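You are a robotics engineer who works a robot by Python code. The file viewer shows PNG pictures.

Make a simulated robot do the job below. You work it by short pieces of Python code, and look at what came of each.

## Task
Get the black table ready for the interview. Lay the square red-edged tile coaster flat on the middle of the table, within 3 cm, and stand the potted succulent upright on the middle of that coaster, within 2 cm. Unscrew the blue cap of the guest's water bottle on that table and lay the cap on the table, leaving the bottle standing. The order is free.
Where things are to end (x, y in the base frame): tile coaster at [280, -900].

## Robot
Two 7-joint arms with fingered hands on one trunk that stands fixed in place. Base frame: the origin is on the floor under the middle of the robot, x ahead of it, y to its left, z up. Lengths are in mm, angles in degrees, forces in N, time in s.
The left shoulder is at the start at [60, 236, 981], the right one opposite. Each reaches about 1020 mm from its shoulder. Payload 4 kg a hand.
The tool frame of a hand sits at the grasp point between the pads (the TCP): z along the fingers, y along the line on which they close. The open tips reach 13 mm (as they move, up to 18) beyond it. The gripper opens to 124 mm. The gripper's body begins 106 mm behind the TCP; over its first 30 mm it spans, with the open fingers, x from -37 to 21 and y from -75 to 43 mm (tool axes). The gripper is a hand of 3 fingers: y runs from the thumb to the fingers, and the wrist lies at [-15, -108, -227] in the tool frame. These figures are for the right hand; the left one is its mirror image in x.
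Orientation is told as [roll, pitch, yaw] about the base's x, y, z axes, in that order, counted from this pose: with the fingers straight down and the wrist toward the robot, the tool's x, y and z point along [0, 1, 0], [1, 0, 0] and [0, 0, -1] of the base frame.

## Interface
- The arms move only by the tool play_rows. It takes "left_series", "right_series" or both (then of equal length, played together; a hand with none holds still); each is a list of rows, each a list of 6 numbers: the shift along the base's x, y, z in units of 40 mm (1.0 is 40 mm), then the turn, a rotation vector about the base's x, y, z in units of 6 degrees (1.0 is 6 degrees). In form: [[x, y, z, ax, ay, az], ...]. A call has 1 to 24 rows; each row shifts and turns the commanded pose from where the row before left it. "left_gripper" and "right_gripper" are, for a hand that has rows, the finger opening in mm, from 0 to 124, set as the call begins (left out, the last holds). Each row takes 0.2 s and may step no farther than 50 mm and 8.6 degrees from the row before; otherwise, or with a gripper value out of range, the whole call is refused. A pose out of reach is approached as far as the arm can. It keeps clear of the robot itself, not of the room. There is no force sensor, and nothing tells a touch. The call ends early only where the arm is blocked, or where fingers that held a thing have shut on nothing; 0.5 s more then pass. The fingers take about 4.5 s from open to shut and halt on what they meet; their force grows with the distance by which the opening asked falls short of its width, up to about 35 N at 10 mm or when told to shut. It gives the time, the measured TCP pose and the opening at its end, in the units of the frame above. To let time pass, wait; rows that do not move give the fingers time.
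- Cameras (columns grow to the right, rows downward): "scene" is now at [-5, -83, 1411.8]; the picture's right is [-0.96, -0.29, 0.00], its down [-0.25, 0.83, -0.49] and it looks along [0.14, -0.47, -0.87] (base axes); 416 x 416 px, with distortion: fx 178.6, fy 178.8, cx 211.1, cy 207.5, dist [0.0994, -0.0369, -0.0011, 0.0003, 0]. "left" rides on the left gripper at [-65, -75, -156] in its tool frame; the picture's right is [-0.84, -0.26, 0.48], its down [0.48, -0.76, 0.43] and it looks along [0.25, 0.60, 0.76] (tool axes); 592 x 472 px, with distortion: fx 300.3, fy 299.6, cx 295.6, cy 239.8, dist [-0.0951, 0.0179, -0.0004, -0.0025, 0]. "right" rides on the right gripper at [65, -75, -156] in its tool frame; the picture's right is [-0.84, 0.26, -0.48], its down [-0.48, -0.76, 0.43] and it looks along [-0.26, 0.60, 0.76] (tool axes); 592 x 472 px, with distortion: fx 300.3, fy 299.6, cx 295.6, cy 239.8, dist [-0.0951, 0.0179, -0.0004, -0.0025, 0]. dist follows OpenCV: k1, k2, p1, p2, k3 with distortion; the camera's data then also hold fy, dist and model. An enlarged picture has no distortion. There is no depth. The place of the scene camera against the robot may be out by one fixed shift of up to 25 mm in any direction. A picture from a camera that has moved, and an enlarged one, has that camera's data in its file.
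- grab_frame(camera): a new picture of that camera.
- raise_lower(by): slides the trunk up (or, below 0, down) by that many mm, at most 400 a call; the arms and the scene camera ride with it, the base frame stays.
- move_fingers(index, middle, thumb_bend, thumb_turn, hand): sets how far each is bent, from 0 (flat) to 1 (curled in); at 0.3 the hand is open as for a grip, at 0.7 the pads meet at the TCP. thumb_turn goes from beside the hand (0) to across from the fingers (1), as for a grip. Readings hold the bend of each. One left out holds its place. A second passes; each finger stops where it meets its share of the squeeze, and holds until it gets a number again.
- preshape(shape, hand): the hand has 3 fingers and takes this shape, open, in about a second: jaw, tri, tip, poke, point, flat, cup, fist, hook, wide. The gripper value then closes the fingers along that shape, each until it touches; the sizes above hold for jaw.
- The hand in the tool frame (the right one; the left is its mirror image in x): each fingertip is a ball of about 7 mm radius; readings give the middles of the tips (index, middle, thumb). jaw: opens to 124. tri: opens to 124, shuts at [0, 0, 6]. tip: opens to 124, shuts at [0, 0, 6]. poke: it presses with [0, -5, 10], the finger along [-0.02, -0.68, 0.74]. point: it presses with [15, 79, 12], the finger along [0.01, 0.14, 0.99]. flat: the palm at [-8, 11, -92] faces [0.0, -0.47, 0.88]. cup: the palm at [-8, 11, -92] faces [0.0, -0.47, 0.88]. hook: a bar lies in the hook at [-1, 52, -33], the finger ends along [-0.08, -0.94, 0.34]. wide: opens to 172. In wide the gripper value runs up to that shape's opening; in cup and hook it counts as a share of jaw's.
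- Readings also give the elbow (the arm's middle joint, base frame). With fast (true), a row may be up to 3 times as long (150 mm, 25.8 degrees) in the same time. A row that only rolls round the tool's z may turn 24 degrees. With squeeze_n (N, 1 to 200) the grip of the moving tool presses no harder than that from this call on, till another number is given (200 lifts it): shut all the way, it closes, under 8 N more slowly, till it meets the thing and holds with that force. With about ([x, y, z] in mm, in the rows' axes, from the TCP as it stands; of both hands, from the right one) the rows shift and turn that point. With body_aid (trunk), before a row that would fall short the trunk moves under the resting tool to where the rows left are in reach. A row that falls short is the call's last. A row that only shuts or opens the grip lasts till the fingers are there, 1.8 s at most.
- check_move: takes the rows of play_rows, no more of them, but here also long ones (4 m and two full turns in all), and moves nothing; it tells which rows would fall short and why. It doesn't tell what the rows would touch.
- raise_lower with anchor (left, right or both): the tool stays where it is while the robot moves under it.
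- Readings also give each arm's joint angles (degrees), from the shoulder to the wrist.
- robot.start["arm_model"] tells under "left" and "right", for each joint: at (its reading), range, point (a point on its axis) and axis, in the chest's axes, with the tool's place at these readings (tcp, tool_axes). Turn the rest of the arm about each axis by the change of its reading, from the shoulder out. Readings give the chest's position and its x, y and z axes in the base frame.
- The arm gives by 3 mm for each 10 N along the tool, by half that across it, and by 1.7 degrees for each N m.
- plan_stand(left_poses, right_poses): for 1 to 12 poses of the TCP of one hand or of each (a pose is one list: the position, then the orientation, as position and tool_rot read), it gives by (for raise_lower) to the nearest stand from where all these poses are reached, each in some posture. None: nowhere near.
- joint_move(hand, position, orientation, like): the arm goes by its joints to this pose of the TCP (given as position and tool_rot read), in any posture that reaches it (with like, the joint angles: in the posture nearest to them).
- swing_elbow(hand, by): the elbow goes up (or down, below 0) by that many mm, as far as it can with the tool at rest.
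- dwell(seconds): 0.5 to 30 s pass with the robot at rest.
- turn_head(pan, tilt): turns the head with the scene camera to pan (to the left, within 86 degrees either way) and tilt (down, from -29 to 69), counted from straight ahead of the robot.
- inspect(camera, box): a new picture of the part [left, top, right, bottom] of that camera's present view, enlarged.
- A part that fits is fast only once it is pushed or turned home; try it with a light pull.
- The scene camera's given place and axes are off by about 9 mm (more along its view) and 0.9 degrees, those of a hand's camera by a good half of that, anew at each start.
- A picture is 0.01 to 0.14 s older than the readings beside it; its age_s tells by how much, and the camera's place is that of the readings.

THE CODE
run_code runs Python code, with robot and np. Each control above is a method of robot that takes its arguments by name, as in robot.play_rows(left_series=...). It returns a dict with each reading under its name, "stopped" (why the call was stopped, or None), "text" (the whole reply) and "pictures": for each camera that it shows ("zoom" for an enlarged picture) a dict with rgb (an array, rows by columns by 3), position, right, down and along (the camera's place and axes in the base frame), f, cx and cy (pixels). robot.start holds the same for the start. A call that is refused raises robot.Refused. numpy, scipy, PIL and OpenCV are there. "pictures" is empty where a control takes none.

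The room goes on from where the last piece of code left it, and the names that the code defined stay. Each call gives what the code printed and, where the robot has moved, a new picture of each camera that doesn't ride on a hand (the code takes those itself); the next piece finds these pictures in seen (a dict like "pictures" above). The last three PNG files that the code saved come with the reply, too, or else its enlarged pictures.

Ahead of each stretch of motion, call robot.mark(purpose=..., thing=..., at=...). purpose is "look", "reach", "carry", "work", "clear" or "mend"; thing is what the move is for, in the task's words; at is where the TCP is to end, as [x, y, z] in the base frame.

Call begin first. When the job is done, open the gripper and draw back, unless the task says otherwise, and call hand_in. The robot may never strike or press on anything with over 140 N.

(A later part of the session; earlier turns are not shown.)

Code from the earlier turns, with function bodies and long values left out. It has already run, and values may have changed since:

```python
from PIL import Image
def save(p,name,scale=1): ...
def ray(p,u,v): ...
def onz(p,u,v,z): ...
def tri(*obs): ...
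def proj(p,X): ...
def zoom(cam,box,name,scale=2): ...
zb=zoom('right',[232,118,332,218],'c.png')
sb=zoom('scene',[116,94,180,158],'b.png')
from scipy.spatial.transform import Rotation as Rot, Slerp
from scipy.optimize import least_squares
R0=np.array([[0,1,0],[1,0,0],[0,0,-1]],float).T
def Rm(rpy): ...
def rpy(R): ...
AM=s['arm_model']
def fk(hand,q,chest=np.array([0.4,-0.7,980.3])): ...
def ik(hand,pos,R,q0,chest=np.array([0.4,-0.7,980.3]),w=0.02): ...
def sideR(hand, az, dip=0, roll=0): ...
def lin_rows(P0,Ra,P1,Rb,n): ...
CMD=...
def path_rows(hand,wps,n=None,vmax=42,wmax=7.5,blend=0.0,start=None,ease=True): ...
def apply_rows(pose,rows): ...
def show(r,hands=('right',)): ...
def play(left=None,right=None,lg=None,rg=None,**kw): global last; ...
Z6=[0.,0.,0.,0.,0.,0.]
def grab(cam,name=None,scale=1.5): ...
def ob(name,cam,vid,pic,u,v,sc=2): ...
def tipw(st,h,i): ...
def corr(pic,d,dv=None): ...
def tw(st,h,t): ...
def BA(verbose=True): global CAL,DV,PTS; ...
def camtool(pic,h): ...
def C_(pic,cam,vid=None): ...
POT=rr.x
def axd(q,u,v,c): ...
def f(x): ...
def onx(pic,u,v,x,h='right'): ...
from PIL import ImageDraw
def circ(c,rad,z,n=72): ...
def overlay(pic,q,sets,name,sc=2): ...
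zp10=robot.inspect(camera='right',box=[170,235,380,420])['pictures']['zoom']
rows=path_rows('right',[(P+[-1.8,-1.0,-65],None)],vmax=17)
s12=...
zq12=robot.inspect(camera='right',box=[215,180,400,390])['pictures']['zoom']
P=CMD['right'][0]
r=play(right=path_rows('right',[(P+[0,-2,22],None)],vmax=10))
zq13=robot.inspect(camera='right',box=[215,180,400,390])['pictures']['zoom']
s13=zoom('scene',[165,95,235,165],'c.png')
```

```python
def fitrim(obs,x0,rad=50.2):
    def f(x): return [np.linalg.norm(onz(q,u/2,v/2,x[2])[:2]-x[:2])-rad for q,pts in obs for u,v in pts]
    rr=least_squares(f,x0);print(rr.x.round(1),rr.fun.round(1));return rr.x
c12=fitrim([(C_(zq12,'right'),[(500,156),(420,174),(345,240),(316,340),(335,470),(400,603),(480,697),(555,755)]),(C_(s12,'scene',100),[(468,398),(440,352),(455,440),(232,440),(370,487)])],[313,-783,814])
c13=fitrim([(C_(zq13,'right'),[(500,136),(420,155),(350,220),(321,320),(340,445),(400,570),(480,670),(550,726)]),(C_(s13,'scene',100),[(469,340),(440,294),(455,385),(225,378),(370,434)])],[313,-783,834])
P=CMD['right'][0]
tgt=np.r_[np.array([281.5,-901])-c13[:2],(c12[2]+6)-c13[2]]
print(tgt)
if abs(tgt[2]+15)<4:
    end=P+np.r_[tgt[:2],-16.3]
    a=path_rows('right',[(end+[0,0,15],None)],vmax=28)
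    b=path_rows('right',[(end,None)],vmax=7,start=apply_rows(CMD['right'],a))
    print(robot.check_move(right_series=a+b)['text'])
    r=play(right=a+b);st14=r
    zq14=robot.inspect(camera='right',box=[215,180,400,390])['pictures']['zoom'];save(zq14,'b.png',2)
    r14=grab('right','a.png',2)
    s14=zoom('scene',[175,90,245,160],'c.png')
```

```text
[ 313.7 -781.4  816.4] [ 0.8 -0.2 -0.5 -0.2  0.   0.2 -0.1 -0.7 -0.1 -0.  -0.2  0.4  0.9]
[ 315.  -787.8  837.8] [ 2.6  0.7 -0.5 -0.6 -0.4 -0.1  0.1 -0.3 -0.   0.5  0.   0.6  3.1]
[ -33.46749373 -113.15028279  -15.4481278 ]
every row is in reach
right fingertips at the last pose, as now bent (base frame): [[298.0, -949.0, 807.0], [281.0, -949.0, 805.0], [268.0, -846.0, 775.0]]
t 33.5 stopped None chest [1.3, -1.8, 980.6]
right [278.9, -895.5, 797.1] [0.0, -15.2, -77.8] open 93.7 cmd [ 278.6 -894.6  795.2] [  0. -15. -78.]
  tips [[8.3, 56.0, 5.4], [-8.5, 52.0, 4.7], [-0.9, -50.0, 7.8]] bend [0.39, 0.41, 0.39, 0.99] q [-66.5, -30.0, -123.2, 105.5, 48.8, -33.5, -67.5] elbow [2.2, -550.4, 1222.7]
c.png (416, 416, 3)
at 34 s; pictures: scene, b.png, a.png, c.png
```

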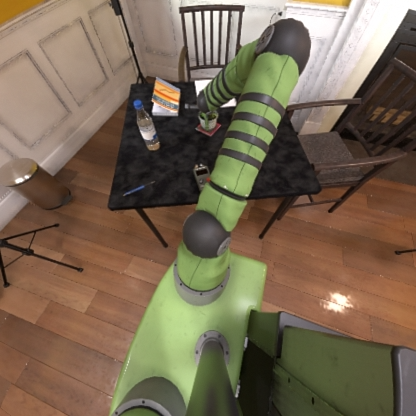

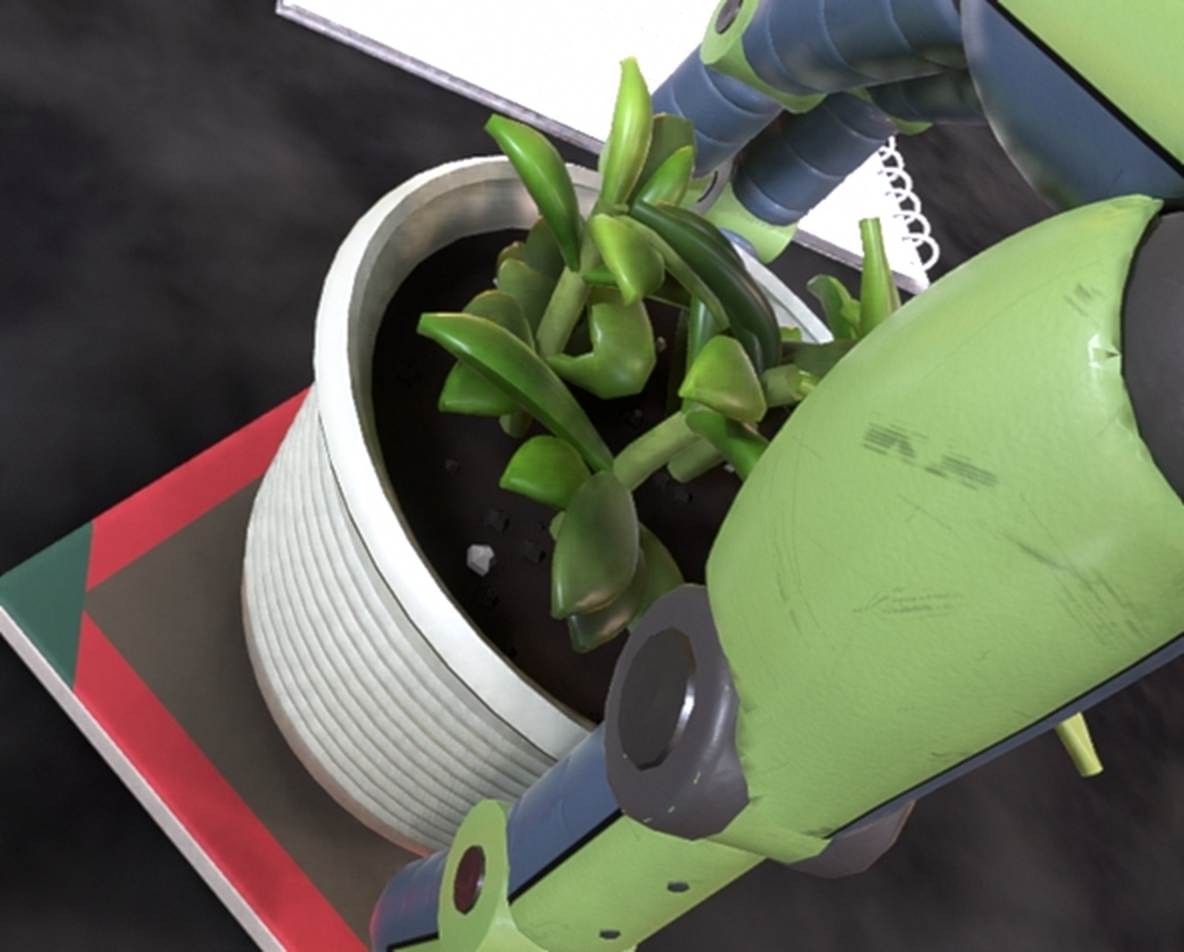

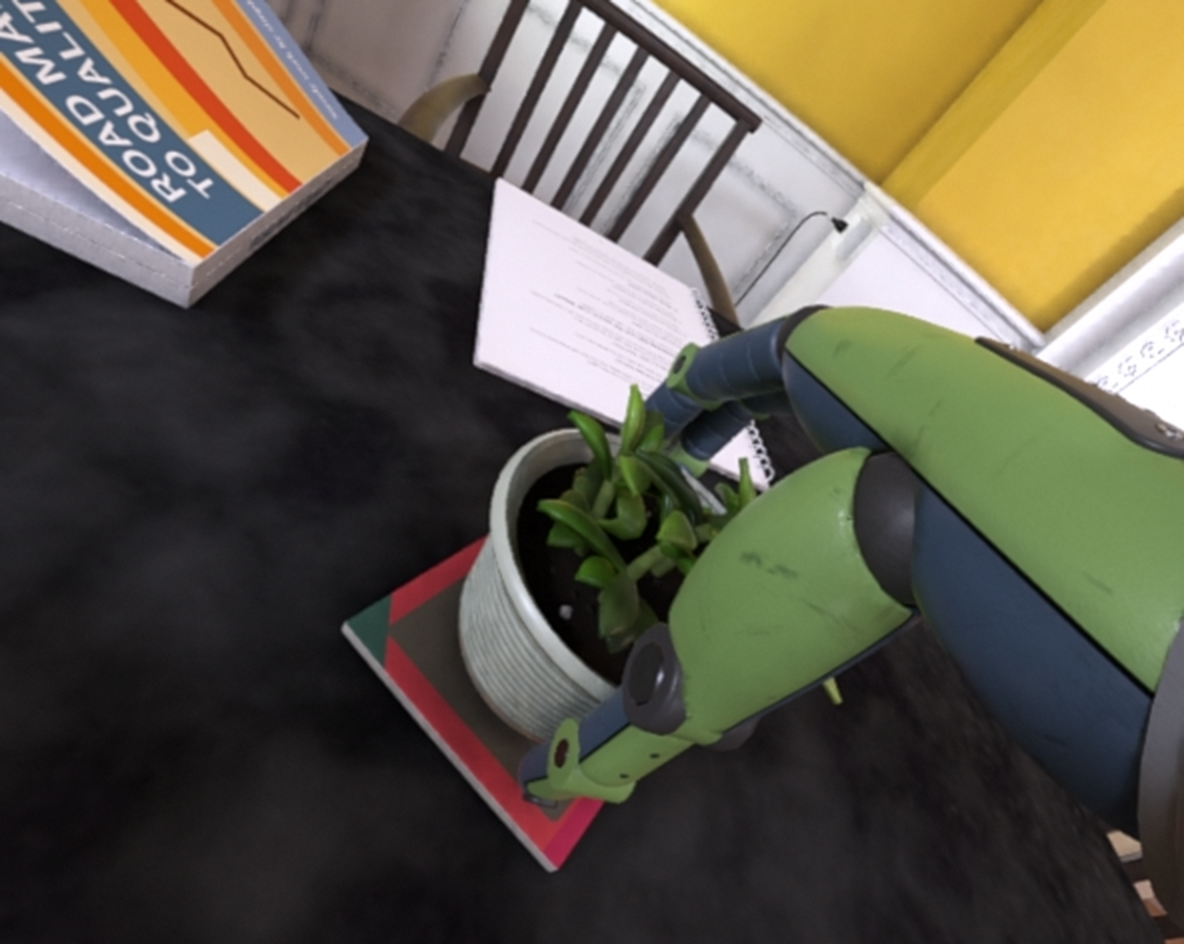

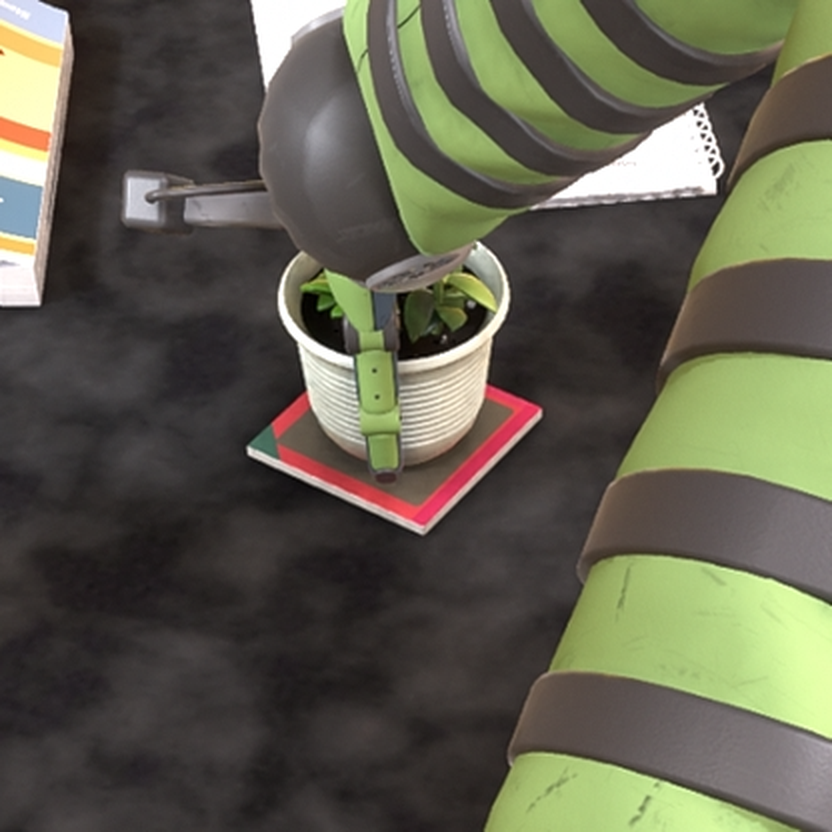

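```python
c14=fitrim([(C_(zq14,'right'),[(500,156),(420,174),(345,240),(314,340),(335,470),(400,603),(480,697),(555,757)]),(C_(s14,'scene',100),[(278,300),(510,295),(490,252),(296,255),(420,372),(330,360)])],[281,-901,822])
q=C_(s14,'scene',100);print('coaster',(onz(q,247/2,447/2,755.5)+onz(q,543/2,408/2,755.5))/2)
q=C_(zb,'right',0);c=PTS['cap'][:2]
for u,v in [(745,128),(712,180),(697,200),(690,232),(863,210),(828,265),(815,287),(785,300),(525,325),(750,480)]: print(np.round(axd(q,u,v,c),1))
q=C_(sb,'scene',100)
for u,v in [(238,130),(253,178),(257,195),(276,212),(337,108),(356,160),(362,178),(358,200)]: print(np.round(axd(q,u,v,c),1))
P,R=CMD['right']
for pitch in (0,-15):
  for Y0 in (-100,-130,-160,-190,-220):
    P1=P+[0,0,130];P2=np.array([500,-680,1020.]);R2=Rm([0,pitch,Y0]);Rh=Rm([0,(pitch-15)/2,(Y0-78)/2]);P3=np.array([486,-650,962.])
    rows=lin_rows(P,R,P1,R,1)+lin_rows(P1,R,(P1+P2)/2,Rh,1)+lin_rows((P1+P2)/2,Rh,P2,R2,1)+lin_rows(P2,R2,P3,R2,1)+[[0,0,0,0,0,20/6]]*20
    print(pitch,Y0,robot.check_move(right_series=rows)['text'].split('\n')[0][:420])
```

```text
[ 281.1 -898.7  821.7] [ 1.6  0.2 -0.4 -0.1 -0.1  0.2 -0.  -0.4 -0.1  0.   1.7  1.2  2.5  1.1]
coaster [ 281.18226198 -899.98423688  755.5       ]
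[ 14.5 962.6]
[ 14.  947.5]
[ 14.3 941.2]
[ 11.7 933.5]
[ 15.  964.9]
[ 16.1 948.9]
[ 16.7 942.5]
[ 13.2 934.9]
[ 30.2 886.6]
[ 31.3 891. ]
[ 15.1 964.1]
[ 15.8 949. ]
[ 16.5 943.6]
[ 12.8 937. ]
[ 15.4 964.2]
[ 15.9 947.5]
[ 15.9 941.6]
[ 12.6 935. ]
0 -100 right hand would fall short: row 9, 10, 11, 12, 13, 14, 15, 16, 17, 18 (row 9: joint 7 at its end (1 is at the shoulder); short by 0.0 mm and 5.0 degrees; another posture of the arm reaches the last pose; with body_aid the robot looks for a place from which the rows are in reach)
0 -130 right hand would fall short: row 11, 12, 13, 14, 15, 16, 17, 18, 19, 20 (row 11: joint 7 at its end (1 is at the shoulder); short by 0.0 mm and 16.0 degrees; another posture of the arm reaches the last pose; with body_aid the robot looks for a place from which the rows are in reach)
0 -160 right hand would fall short: row 3, 12, 13, 14, 15, 16, 17, 18, 19, 20, 21 (row 3: joint 1, 6 at its end (1 is at the shoulder); short by 20.0 mm and 5.0 degrees; another posture of the arm reaches the last pose; with body_aid the robot looks for a place from which the rows are in reach)
0 -190 right hand would fall short: row 3, 4, 5, 14, 15, 16, 17, 18, 19, 20, 21, 22, 23 (row 3: joint 1, 3, 6 at its end (1 is at the shoulder); short by 74.0 mm and 26.0 degrees; another posture of the arm reaches the last pose; with body_aid the robot looks for a place from which the rows are in reach)
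0 -220 right hand would fall short: row 3, 4, 5, 6, 15, 16, 17, 18, 19, 20, 21, 22, 23, 24 (row 3: joint 3, 6 at its end (1 is at the shoulder); short by 117.0 mm and 52.0 degrees; another posture of the arm reaches the last pose; with body_aid the robot looks for a place from which the rows are in reach)
-15 -100 right hand would fall short: row 14, 15, 16, 17, 18, 19, 20, 21, 22, 23 (row 14: joint 6 at its end (1 is at the shoulder); short by 1.0 mm and 12.0 degrees; another posture of the arm reaches the last pose; with body_aid the robot looks for a place from which the rows are in reach)
-15 -130 right hand would fall short: row 16, 17, 18, 19, 20, 21, 22, 23, 24 (row 16: joint 6 at its end (1 is at the shoulder); short by 2.0 mm and 21.0 degrees; another posture of the arm reaches the last pose; with body_aid the robot looks for a place from which the rows are in reach)
-15 -160 right hand would fall short: row 3, 4, 5, 17, 18, 19, 20, 21, 22, 23, 24 (row 3: joint 1, 6 at its end (1 is at the shoulder); short by 57.0 mm and 14.0 degrees; another posture of the arm reaches the last pose; with body_aid the robot looks for a place from which the rows are in reach)
-15 -190 right hand would fall short: row 3, 4, 5, 6, 7, 19, 20, 21, 22, 23, 24 (row 3: joint 1, 3, 6 at its end (1 is at the shoulder); short by 104.0 mm and 36.0 degrees; another posture of the arm reaches the last pose; with body_aid the robot looks for a place from which the rows are in reach)
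-15 -220 right hand would fall short: row 3, 4, 5, 6, 7, 8, 20, 21, 22, 23, 24 (row 3: joint 3, 6 at its end (1 is at the shoulder); short by 141.0 mm and 62.0 degrees; the last pose is in reach with the trunk moved by 100.0 mm; with body_aid the robot looks for a place from which the rows are in reach)
at 34 s; pictures: scene
```

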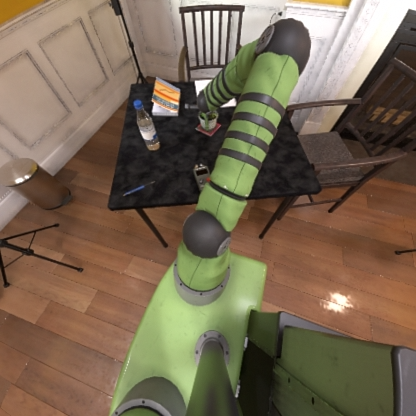

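```python
rgR=np.array(AM['right']['range'])
def ik_mid(hand,pos,R,q0,chest=np.array([0.8,-1.2,980.5]),w=0.004):
    rg=np.array(AM[hand]['range']);mid=rg.mean(1);hw=(rg[:,1]-rg[:,0])/2
    def f(q):
        P,Rq,_=fk(hand,q,chest)
        return np.r_[P-pos,Rot.from_matrix(Rq@R.T).as_rotvec()*300,w*(q-q0),0.6*((q-mid)/hw)**5]
    r=least_squares(f,np.clip(q0,rg[:,0]+.1,rg[:,1]-.1),bounds=(rg[:,0],rg[:,1]))
    return r.x,np.linalg.norm(r.fun[:6])
QT={}
for pitch in (0,-15):
    print('pitch',pitch)
    for sg in (-1,1):
        q=np.array([-40,0,-90,90,0,40,0.])
        for k in range(0,10):
            Y=-40+sg*20*k
            q,e=ik_mid('right',np.array([486,-650,960.]),Rm([0,pitch,Y]),q);QT[pitch,Y]=q
            print(Y,q.round(),round(e,1),fk('right',q)[2][3].round())
```

```text
pitch 0
-40 [-30.  11. -77. 105.   1.  21.  -7.] 0.0 [ 150. -360. 1350.]
-60 [-37.  25. -90. 106.   6.  22.  11.] 0.0 [ 217. -292. 1344.]
-80 [-35.  38. -95. 103.  10.  30.  30.] 0.0 [ 280. -240. 1314.]
-100 [-32.  47. -97.  98.  11.  43.  49.] 0.0 [ 327. -217. 1278.]
-120 [-26.  52. -96.  90.  10.  57.  67.] 0.0 [ 357. -221. 1248.]
-140 [-20.  54. -94.  82.   9.  73.  84.] 0.0 [ 376. -246. 1226.]
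-160 [-13.  54. -89.  72.   9.  88. 101.] 0.0 [ 383. -283. 1211.]
-180 [ -5.  52. -81.  63.   9. 102. 120.] 0.0 [ 377. -330. 1204.]
-200 [  4.  48. -69.  55.  12. 113. 141.] 0.0 [ 363. -378. 1199.]
-220 [ 17.  39. -39.  53.   5. 115. 172.] 6.9 [ 314. -433. 1217.]
-40 [-30.  11. -77. 105.   1.  21.  -7.] 0.0 [ 150. -360. 1350.]
-20 [-11.   8. -60. 102.  24.  29. -48.] 0.0 [ 140. -386. 1342.]
0 [  2.  11. -52.  96.  38.  44. -77.] 0.0 [ 160. -398. 1332.]
20 [ 11.  16. -46.  88.  42.  60. -95.] 0.0 [ 187. -414. 1315.]
40 [  20.   21.  -39.   79.   40.   75. -108.] 0.0 [ 210. -435. 1293.]
60 [  31.   25.  -25.   70.   32.   88. -118.] 0.0 [ 221. -463. 1267.]
80 [  43.   29.   -3.   61.   17.   98. -126.] 0.0 [ 223. -494. 1238.]
100 [  50.   34.   15.   54.    1.  108. -135.] 0.0 [ 231. -516. 1207.]
120 [  38.   36.   -3.   51.   -0.  115. -157.] 2.6 [ 267. -491. 1208.]
140 [  38.   34.    5.   55.  -15.  115. -172.] 10.3 [ 265. -486. 1215.]
pitch -15
-40 [ -57.    8. -103.  118.   -5.   -2.   -3.] 0.0 [ 117. -353. 1358.]
-60 [-47.  30. -99. 118.   9.   1.  11.] 0.0 [ 220. -249. 1347.]
-80 [ -41.   50. -101.  113.   17.   14.   30.] 0.0 [ 311. -169. 1285.]
-100 [ -35.   62. -104.  104.   15.   33.   51.] 0.0 [ 367. -144. 1220.]
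-120 [ -28.   66. -102.   93.    9.   54.   71.] 0.0 [ 395. -165. 1188.]
-140 [-20.  65. -98.  80.   5.  75.  86.] 0.0 [ 410. -213. 1173.]
-160 [-10.  63. -92.  65.   4.  96. 101.] 0.0 [ 415. -277. 1160.]
-180 [  3.  57. -75.  50.   0. 115. 120.] 0.8 [ 398. -356. 1157.]
-200 [  5.  48. -61.  57.   0. 115. 143.] 44.5 [ 365. -380. 1195.]
-220 [ 17.  39. -37.  60.   2. 115. 172.] 67.4 [ 313. -432. 1220.]
-40 [ -57.    8. -103.  118.   -5.   -2.   -3.] 0.0 [ 117. -353. 1358.]
-20 [-48. -14. -85. 113. -17.   8. -19.] 0.0 [  27. -456. 1312.]
0 [-58. -32. -85. 105. -22.  26. -37.] 0.0 [ -18. -536. 1232.]
20 [-67. -43. -85.  94. -22.  46. -55.] 0.0 [  -9. -582. 1167.]
40 [-77. -48. -89.  80. -19.  67. -70.] 0.0 [  35. -604. 1132.]
60 [-90. -50. -96.  66. -17.  88. -84.] 0.0 [  97. -609. 1116.]
80 [-104.  -51. -107.   50.  -16.  108.  -99.] 0.0 [ 170. -597. 1109.]
100 [-119.  -41. -144.   50.   -0.  115. -127.] 26.3 [ 216. -555. 1162.]
120 [-122.  -37. -147.   57.   -9.  115. -143.] 61.3 [ 220. -539. 1185.]
140 [-125.  -35. -147.   64.  -23.  115. -160.] 81.2 [ 224. -525. 1201.]
at 34 s; pictures: none, as the robot has not moved
```

```python
robot.mark(purpose='clear',thing='potted succulent',at=[279,-895,925])
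P=CMD['right'][0]
a=[[0,-0.3/40,0,0,0,0]]*3+[[0,-0.6/40,1/40,0,0,0],[0,-0.5/40,3/40,0,0,0]]
b=path_rows('right',[(P+[0.5,-2.5,128],None)],vmax=28,start=apply_rows(CMD['right'],a))
r=play(right=a+b,rg=124,squeeze_n=200);st15=r
r15=grab('right','a.png',2)
s15=zoom('scene',[175,90,245,160],'b.png')
```

```text
t 38.7 stopped None chest [1.9, -2.4, 981.0]
right [278.6, -895.7, 924.9] [0.0, -15.2, -77.8] open 121.1 cmd [ 279.1 -897.1  923.2] [  0. -15. -78.]
  tips [[7.9, 69.0, 3.4], [-8.5, 69.2, 4.7], [0.1, -69.0, 2.7]] bend [0.3, 0.3, 0.32, 0.98] q [-60.6, -14.0, -120.2, 101.8, 79.9, -22.5, -89.4] elbow [31.3, -475.3, 1298.7]
b.png (416, 416, 3)
at 39 s; pictures: scene, a.png, b.png
```

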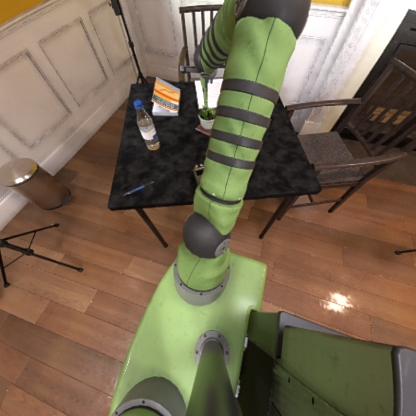

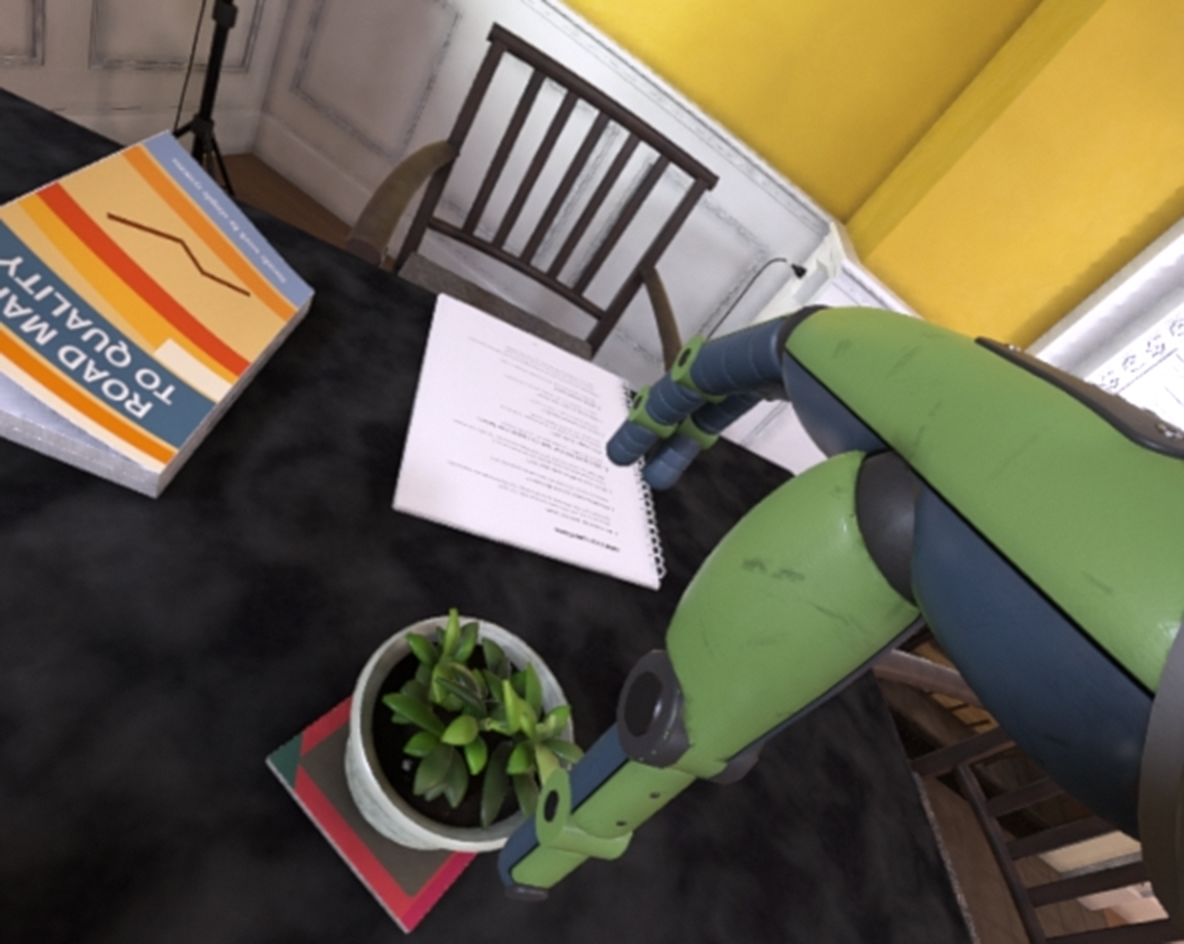

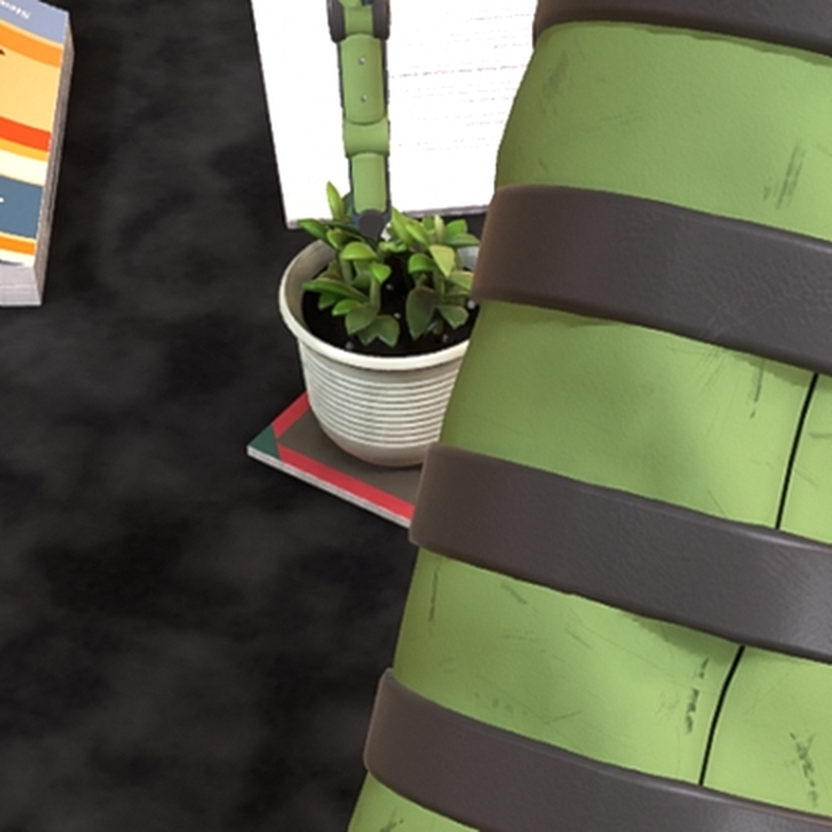

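```python
q0=np.array(st15['right_joint angles']);ch=np.array([0.8,-1.2,980.5])
P,R=CMD['right']
for pitch,Y0 in ((0,-130),(-8,-130),(-8,-100)):
    P2=np.array([500,-680,1015.]);R2=Rm([0,pitch,Y0])
    q1,e=ik_mid('right',P2,R2,np.array([-24,55,-98,80,8,70,78.]))
    print(q1.round(),e)
    rows=[];Pa,Ra=P,R
    for t in np.linspace(0,1,11)[1:]:
        Pb,Rb,_=fk('right',q0+(q1-q0)*t,ch)
        print('  ',Pb.round(),rpy(Rb).round())
        rows+=lin_rows(Pa,Ra,Pb,Rb,1);Pa,Ra=Pb,Rb
    rows+=lin_rows(Pa,Ra,[486,-650,962],Ra,1)+[[0,0,0,0,0,20/6]]*13
    print(pitch,Y0,robot.check_move(right_series=rows)['text'].split('\n')[0][:420])
```

```text
[-18.  49. -92.  74.   5.  73.  76.] 0.00014686072885448592
   [ 320. -906. 1013.] [ 10. -23. -80.]
   [ 366. -893. 1085.] [ 19. -27. -80.]
   [ 411. -863. 1135.] [ 25. -27. -78.]
   [ 453. -823. 1160.] [ 28. -22. -76.]
   [ 486. -782. 1162.] [ 29. -15. -76.]
   [ 510. -745. 1147.] [ 27.  -6. -79.]
   [ 523. -716. 1119.] [ 22.   2. -86.]
   [ 524. -696. 1084.] [ 14.   7. -98.]
   [ 516. -685. 1048.] [   6.    7. -114.]
   [ 500. -680. 1015.] [   0.   -0. -130.]
0 -130 right hand would fall short: row 24 (row 24: joint 6 at its end (1 is at the shoulder); short by 1.0 mm and 12.0 degrees; the last pose is in reach with the trunk moved by 100.0 mm; with body_aid the robot looks for a place from which the rows are in reach)
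[-20.  53. -94.  75.   1.  72.  78.] 0.00010728252460716802
   [ 320. -905. 1015.] [ 10. -24. -80.]
   [ 367. -891. 1088.] [ 18. -28. -79.]
   [ 413. -859. 1138.] [ 23. -27. -77.]
   [ 455. -819. 1162.] [ 26. -23. -76.]
   [ 489. -777. 1162.] [ 26. -16. -76.]
   [ 512. -740. 1145.] [ 23.  -8. -79.]
   [ 524. -712. 1115.] [ 18.  -1. -87.]
   [ 525. -694. 1080.] [ 11.   3. -99.]
   [ 516. -684. 1046.] [   4.    0. -114.]
   [ 500. -680. 1015.] [   0.   -8. -130.]
-8 -130 right hand would fall short: row 18, 19, 20, 21, 22, 23, 24 (row 18: joint 7 at its end (1 is at the shoulder); short by 1.0 mm and 15.0 degrees; the last pose is in reach with the trunk moved by 150.0 mm; with body_aid the robot looks for a place from which the rows are in reach)
[-32.  44. -95.  91.  -5.  44.  60.] 0.00023601011013714171
   [ 319. -898.  996.] [  7. -23. -78.]
   [ 362. -884. 1053.] [ 13. -27. -77.]
   [ 404. -856. 1093.] [ 17. -28. -75.]
   [ 443. -821. 1114.] [ 19. -26. -73.]
   [ 474. -784. 1119.] [ 20. -22. -72.]
   [ 497. -750. 1109.] [ 19. -16. -72.]
   [ 510. -721. 1089.] [ 16. -11. -75.]
   [ 514. -699. 1064.] [ 11.  -6. -82.]
   [ 510. -686. 1038.] [  5.  -5. -90.]
   [ 500. -680. 1015.] [  -0.   -8. -100.]
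-8 -100 right hand would fall short: row 21, 22, 23, 24 (row 21: joint 6 at its end (1 is at the shoulder); short by 1.0 mm and 5.0 degrees; the last pose is in reach with the trunk moved by 150.0 mm; with body_aid the robot looks for a place from which the rows are in reach)
at 39 s; pictures: scene
```

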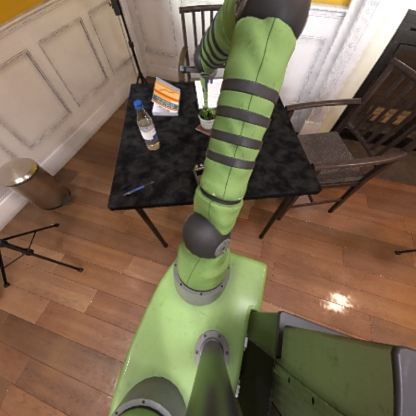

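```python
res=[]
P2=np.array([500,-680,1015.]);R2=Rm([0,-5,-130])
for ro in (0,10,20):
  for pm in (-22,-15,-8):
    for ym in (-78,-65,-52):
      for Pm in ([360,-820,990],[420,-760,1020]):
        Rmid=Rm([ro,pm,ym])
        rows=lin_rows(P,R,Pm,Rmid,4)+lin_rows(np.array(Pm,float),Rmid,P2,R2,9)+lin_rows(P2,R2,[486,-650,962],R2,1)+[[0,0,0,0,0,22/6]]*9
        t=robot.check_move(right_series=rows)['text'].split('\n')[0]
        if 'every' in t: print(ro,pm,ym,Pm,t[:60])
for Pm,o in (([400,-780,1020],[0,-8,-70]),([400,-780,1020],[0,-8,-85]),([420,-760,1030],[8,-10,-80]),([400,-780,1030],[12,-15,-78])):
    q1,e=ik_mid('right',np.array(Pm,float),Rm(o),np.array([-40,25,-98,90,20,25,10.]))
    print(Pm,o,q1.round(),[ (fk('right',q0+(q1-q0)*t,ch)[0].round().tolist(),rpy(fk('right',q0+(q1-q0)*t,ch)[1]).round().tolist()) for t in (.25,.5,.75)])
```

```text
20 -22 -78 [360, -820, 990] every row is in reach
20 -22 -65 [420, -760, 1020] every row is in reach
[400, -780, 1020] [0, -8, -70] [-30.  21. -98.  99.  11.  21.   3.] [([325.0, -895.0, 1020.0], [6.0, -25.0, -75.0]), ([373.0, -861.0, 1065.0], [8.0, -26.0, -69.0]), ([402.0, -816.0, 1058.0], [6.0, -19.0, -66.0])]
[400, -780, 1020] [0, -8, -85] [ -26.   34. -101.   97.   15.   27.   18.] [([323.0, -896.0, 1041.0], [8.0, -26.0, -78.0]), ([374.0, -858.0, 1091.0], [11.0, -26.0, -75.0]), ([406.0, -812.0, 1074.0], [9.0, -18.0, -75.0])]
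[420, -760, 1030] [8, -10, -80] [ -36.   27. -105.  102.   18.   19.   13.] [([328.0, -889.0, 1020.0], [8.0, -25.0, -78.0]), ([379.0, -850.0, 1067.0], [13.0, -25.0, -75.0]), ([414.0, -801.0, 1065.0], [13.0, -19.0, -75.0])]
[400, -780, 1030] [12, -15, -78] [ -43.   18. -109.  106.   19.    8.    5.] [([318.0, -889.0, 998.0], [7.0, -23.0, -78.0]), ([359.0, -859.0, 1038.0], [12.0, -25.0, -77.0]), ([389.0, -819.0, 1047.0], [14.0, -22.0, -76.0])]
at 39 s; pictures: scene
```

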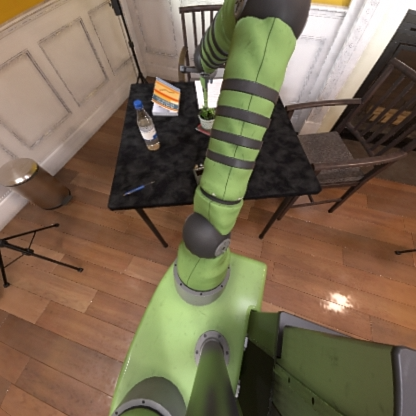

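```python
robot.mark(purpose='reach',thing='blue cap of the water bottle',at=[500,-680,962])
r=robot.joint_move(hand='right',position=[400,-780,1030],orientation=[9,-12,-78],like=[-40,21,-106,104,17,13,7])
CMD['right']=[np.array([400,-780,1030.]),Rm([9,-12,-78])];show(r);st16=r
CMD['left']=[np.array(r['left_position'],float),Rm([0,0,0])]
RLg=sideR('left',-91,7)
n=17
rr=path_rows('right',[([490,-691,1024],Rm([1,-2,-122])),([500.5,-681,1000],Rm([0,0,-130]))],n=n,blend=1)
rl=path_rows('left',[([495,-400,945],Rot.from_rotvec(0.72*Rot.from_matrix(RLg@R0.T).as_rotvec()).as_matrix()@R0),([480,-555,866],RLg)],n=n,blend=1)
print(np.linalg.norm(np.array(rl)[:,:3],axis=1).max()*40,np.linalg.norm(np.array(rl)[:,3:],axis=1).max()*6)
c=robot.check_move(left_series=rl,right_series=rr);print(c['text'])
if 'every row is in reach' in c['text'] and not r['stopped']:
    r=play(left=rl,right=rr,rg=54);st17=r;print([l for l in r['text'].split('\n') if 'allow' in l])
    r17=grab('right','a.png',2);l17=grab('left','b.png',2)
    s17=zoom('scene',[106,70,186,150],'c.png')
```

```text
t 41.6 stopped None chest [2.3, -2.0, 981.2]
right [400.4, -780.7, 1028.8] [9.1, -11.9, -78.1] open 121.0 cmd [ 400. -780. 1030.] [  9. -12. -78.]
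  tips [[7.9, 69.0, 3.4], [-8.5, 69.2, 4.7], [0.1, -69.0, 2.7]] bend [0.3, 0.3, 0.32, 0.98] q [-38.3, 21.1, -106.5, 103.3, 17.8, 14.7, 6.7] elbow [190.8, -315.2, 1350.1]
33.775590593496034 5.9584254661788005
every row is in reach
left fingertips at the last pose, as now bent (base frame): [[549.0, -559.0, 875.0], [549.0, -557.0, 858.0], [411.0, -553.0, 867.0]]
right fingertips at the last pose, as now bent (base frame): [[463.0, -739.0, 996.0], [450.0, -728.0, 995.0], [545.0, -628.0, 998.0]]
t 48.1 stopped None chest [2.3, -2.7, 982.1]
left [477.5, -553.4, 867.5] [-83.0, 0.2, -1.0] open 123.8 cmd [ 480. -555.  866.] [-83.   0.  -1.]
  tips [[-8.4, 68.7, 5.3], [8.6, 68.5, 5.5], [-0.4, -69.3, 1.9]] bend [0.3, 0.3, 0.3, 0.98] q [-56.5, 78.4, 1.5, 78.3, 8.5, -45.6, 68.2] elbow [278.7, -60.4, 1135.9]
right [500.9, -681.2, 998.9] [0.3, -0.3, -130.0] open 52.6 cmd [ 500.5 -681.  1000. ] [  -0.    0. -130.]
  tips [[7.2, 32.9, 5.5], [-9.5, 34.5, 4.5], [-0.3, -33.8, 7.0]] bend [0.53, 0.53, 0.53, 1.0] q [-16.0, 61.8, -107.5, 75.8, 25.5, 74.4, 63.1] elbow [399.5, -249.1, 1188.0]
["left joints allow a turn about the tool's z of: [140.0, -20.0]", "right joints allow a turn about the tool's z of: [50.0, -210.0]"]
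c.png (416, 416, 3)
at 48 s; pictures: scene, a.png, b.png, c.png
```

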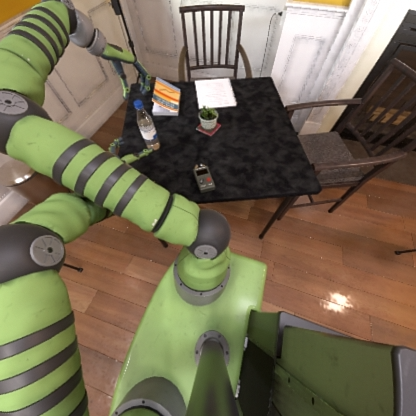

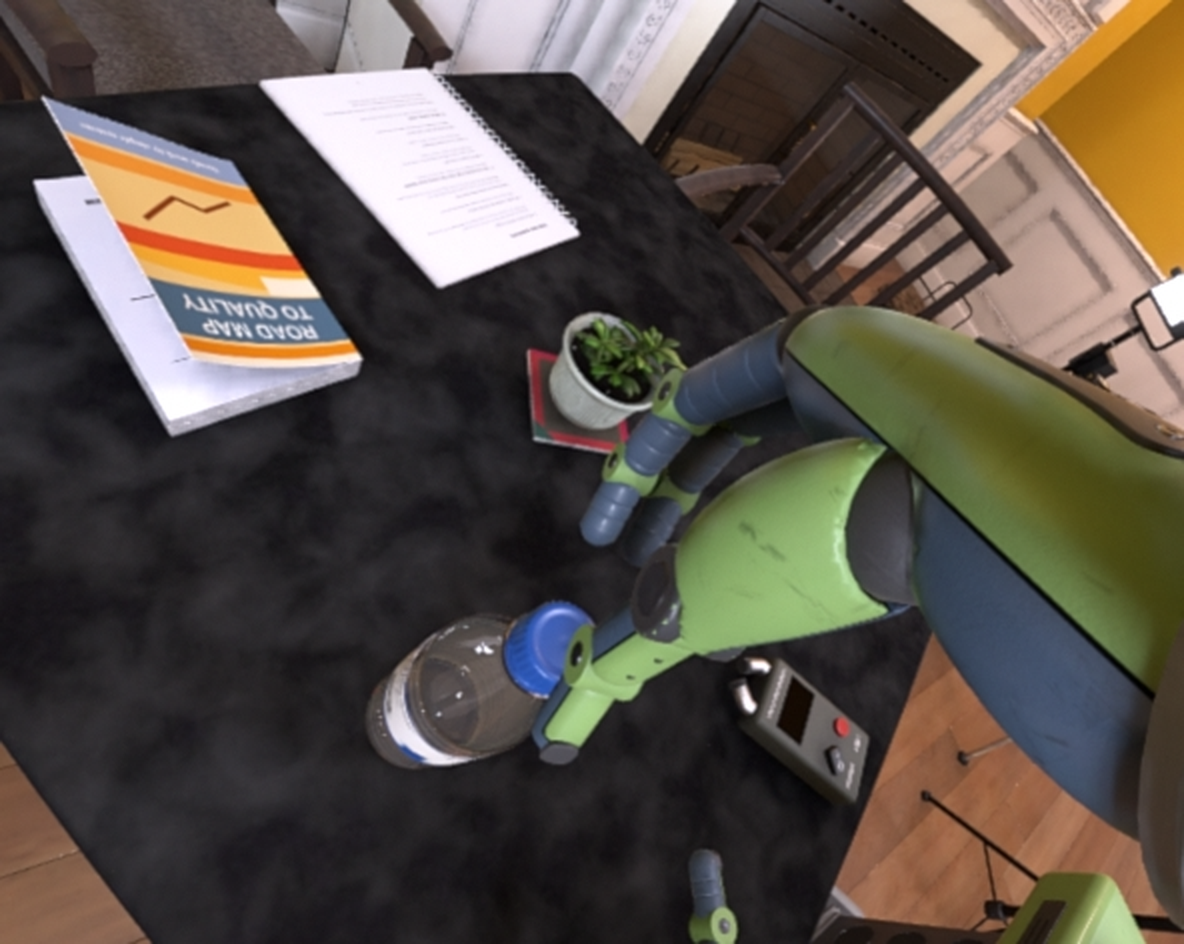

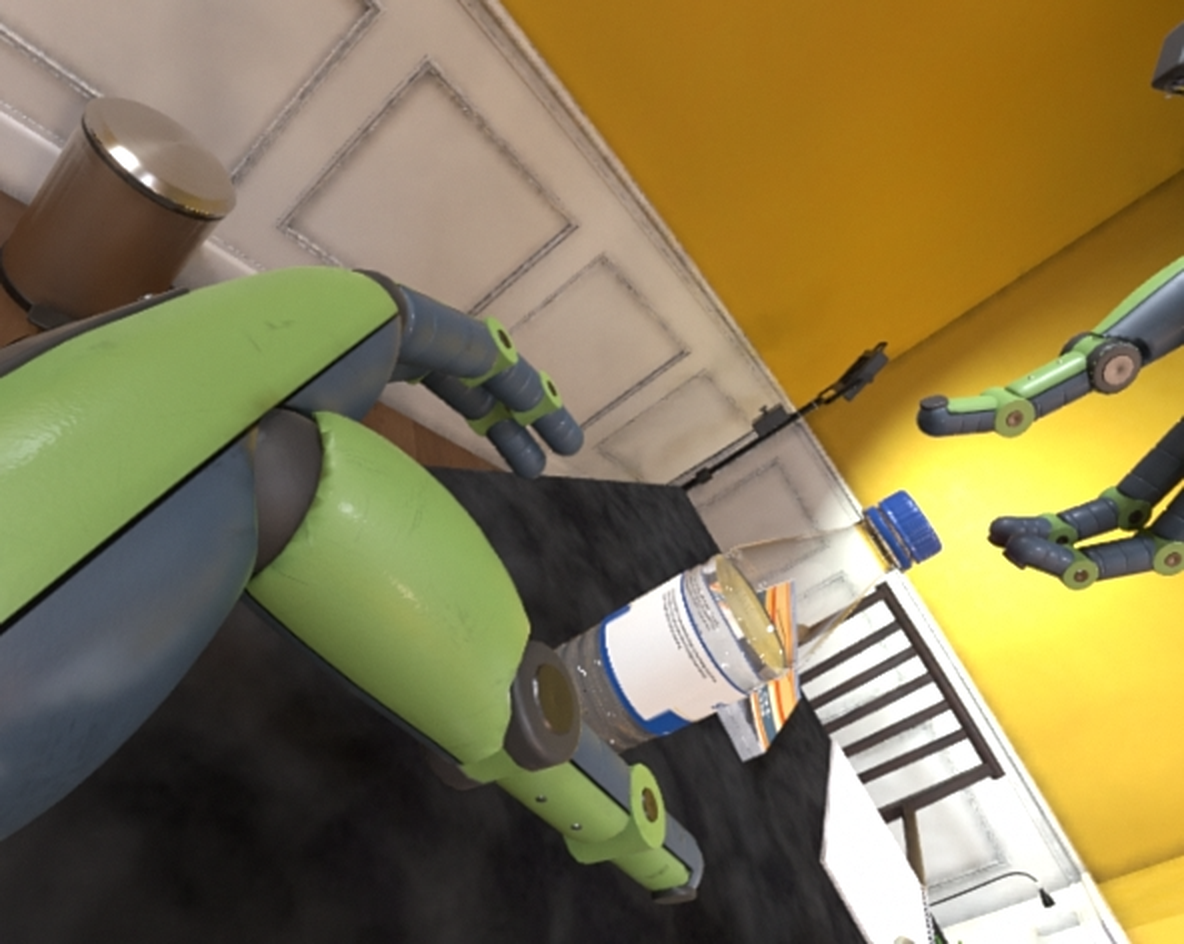

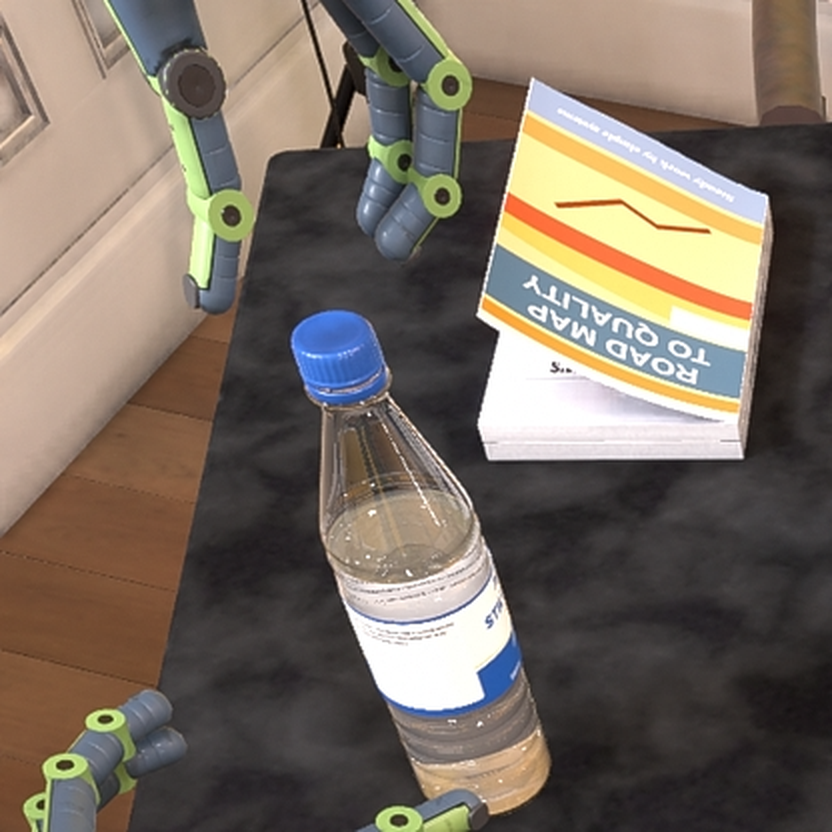

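```python
zr17=zoom('right',[220,240,360,390],'a.png')
zl17=zoom('left',[420,160,592,305],'b.png')
zs17=zoom('scene',[112,68,162,118],'c.png')
```

```text
a.png (476, 592, 3)
b.png (476, 592, 3)
c.png (416, 416, 3)
at 48 s; pictures: a.png, b.png, c.png
```

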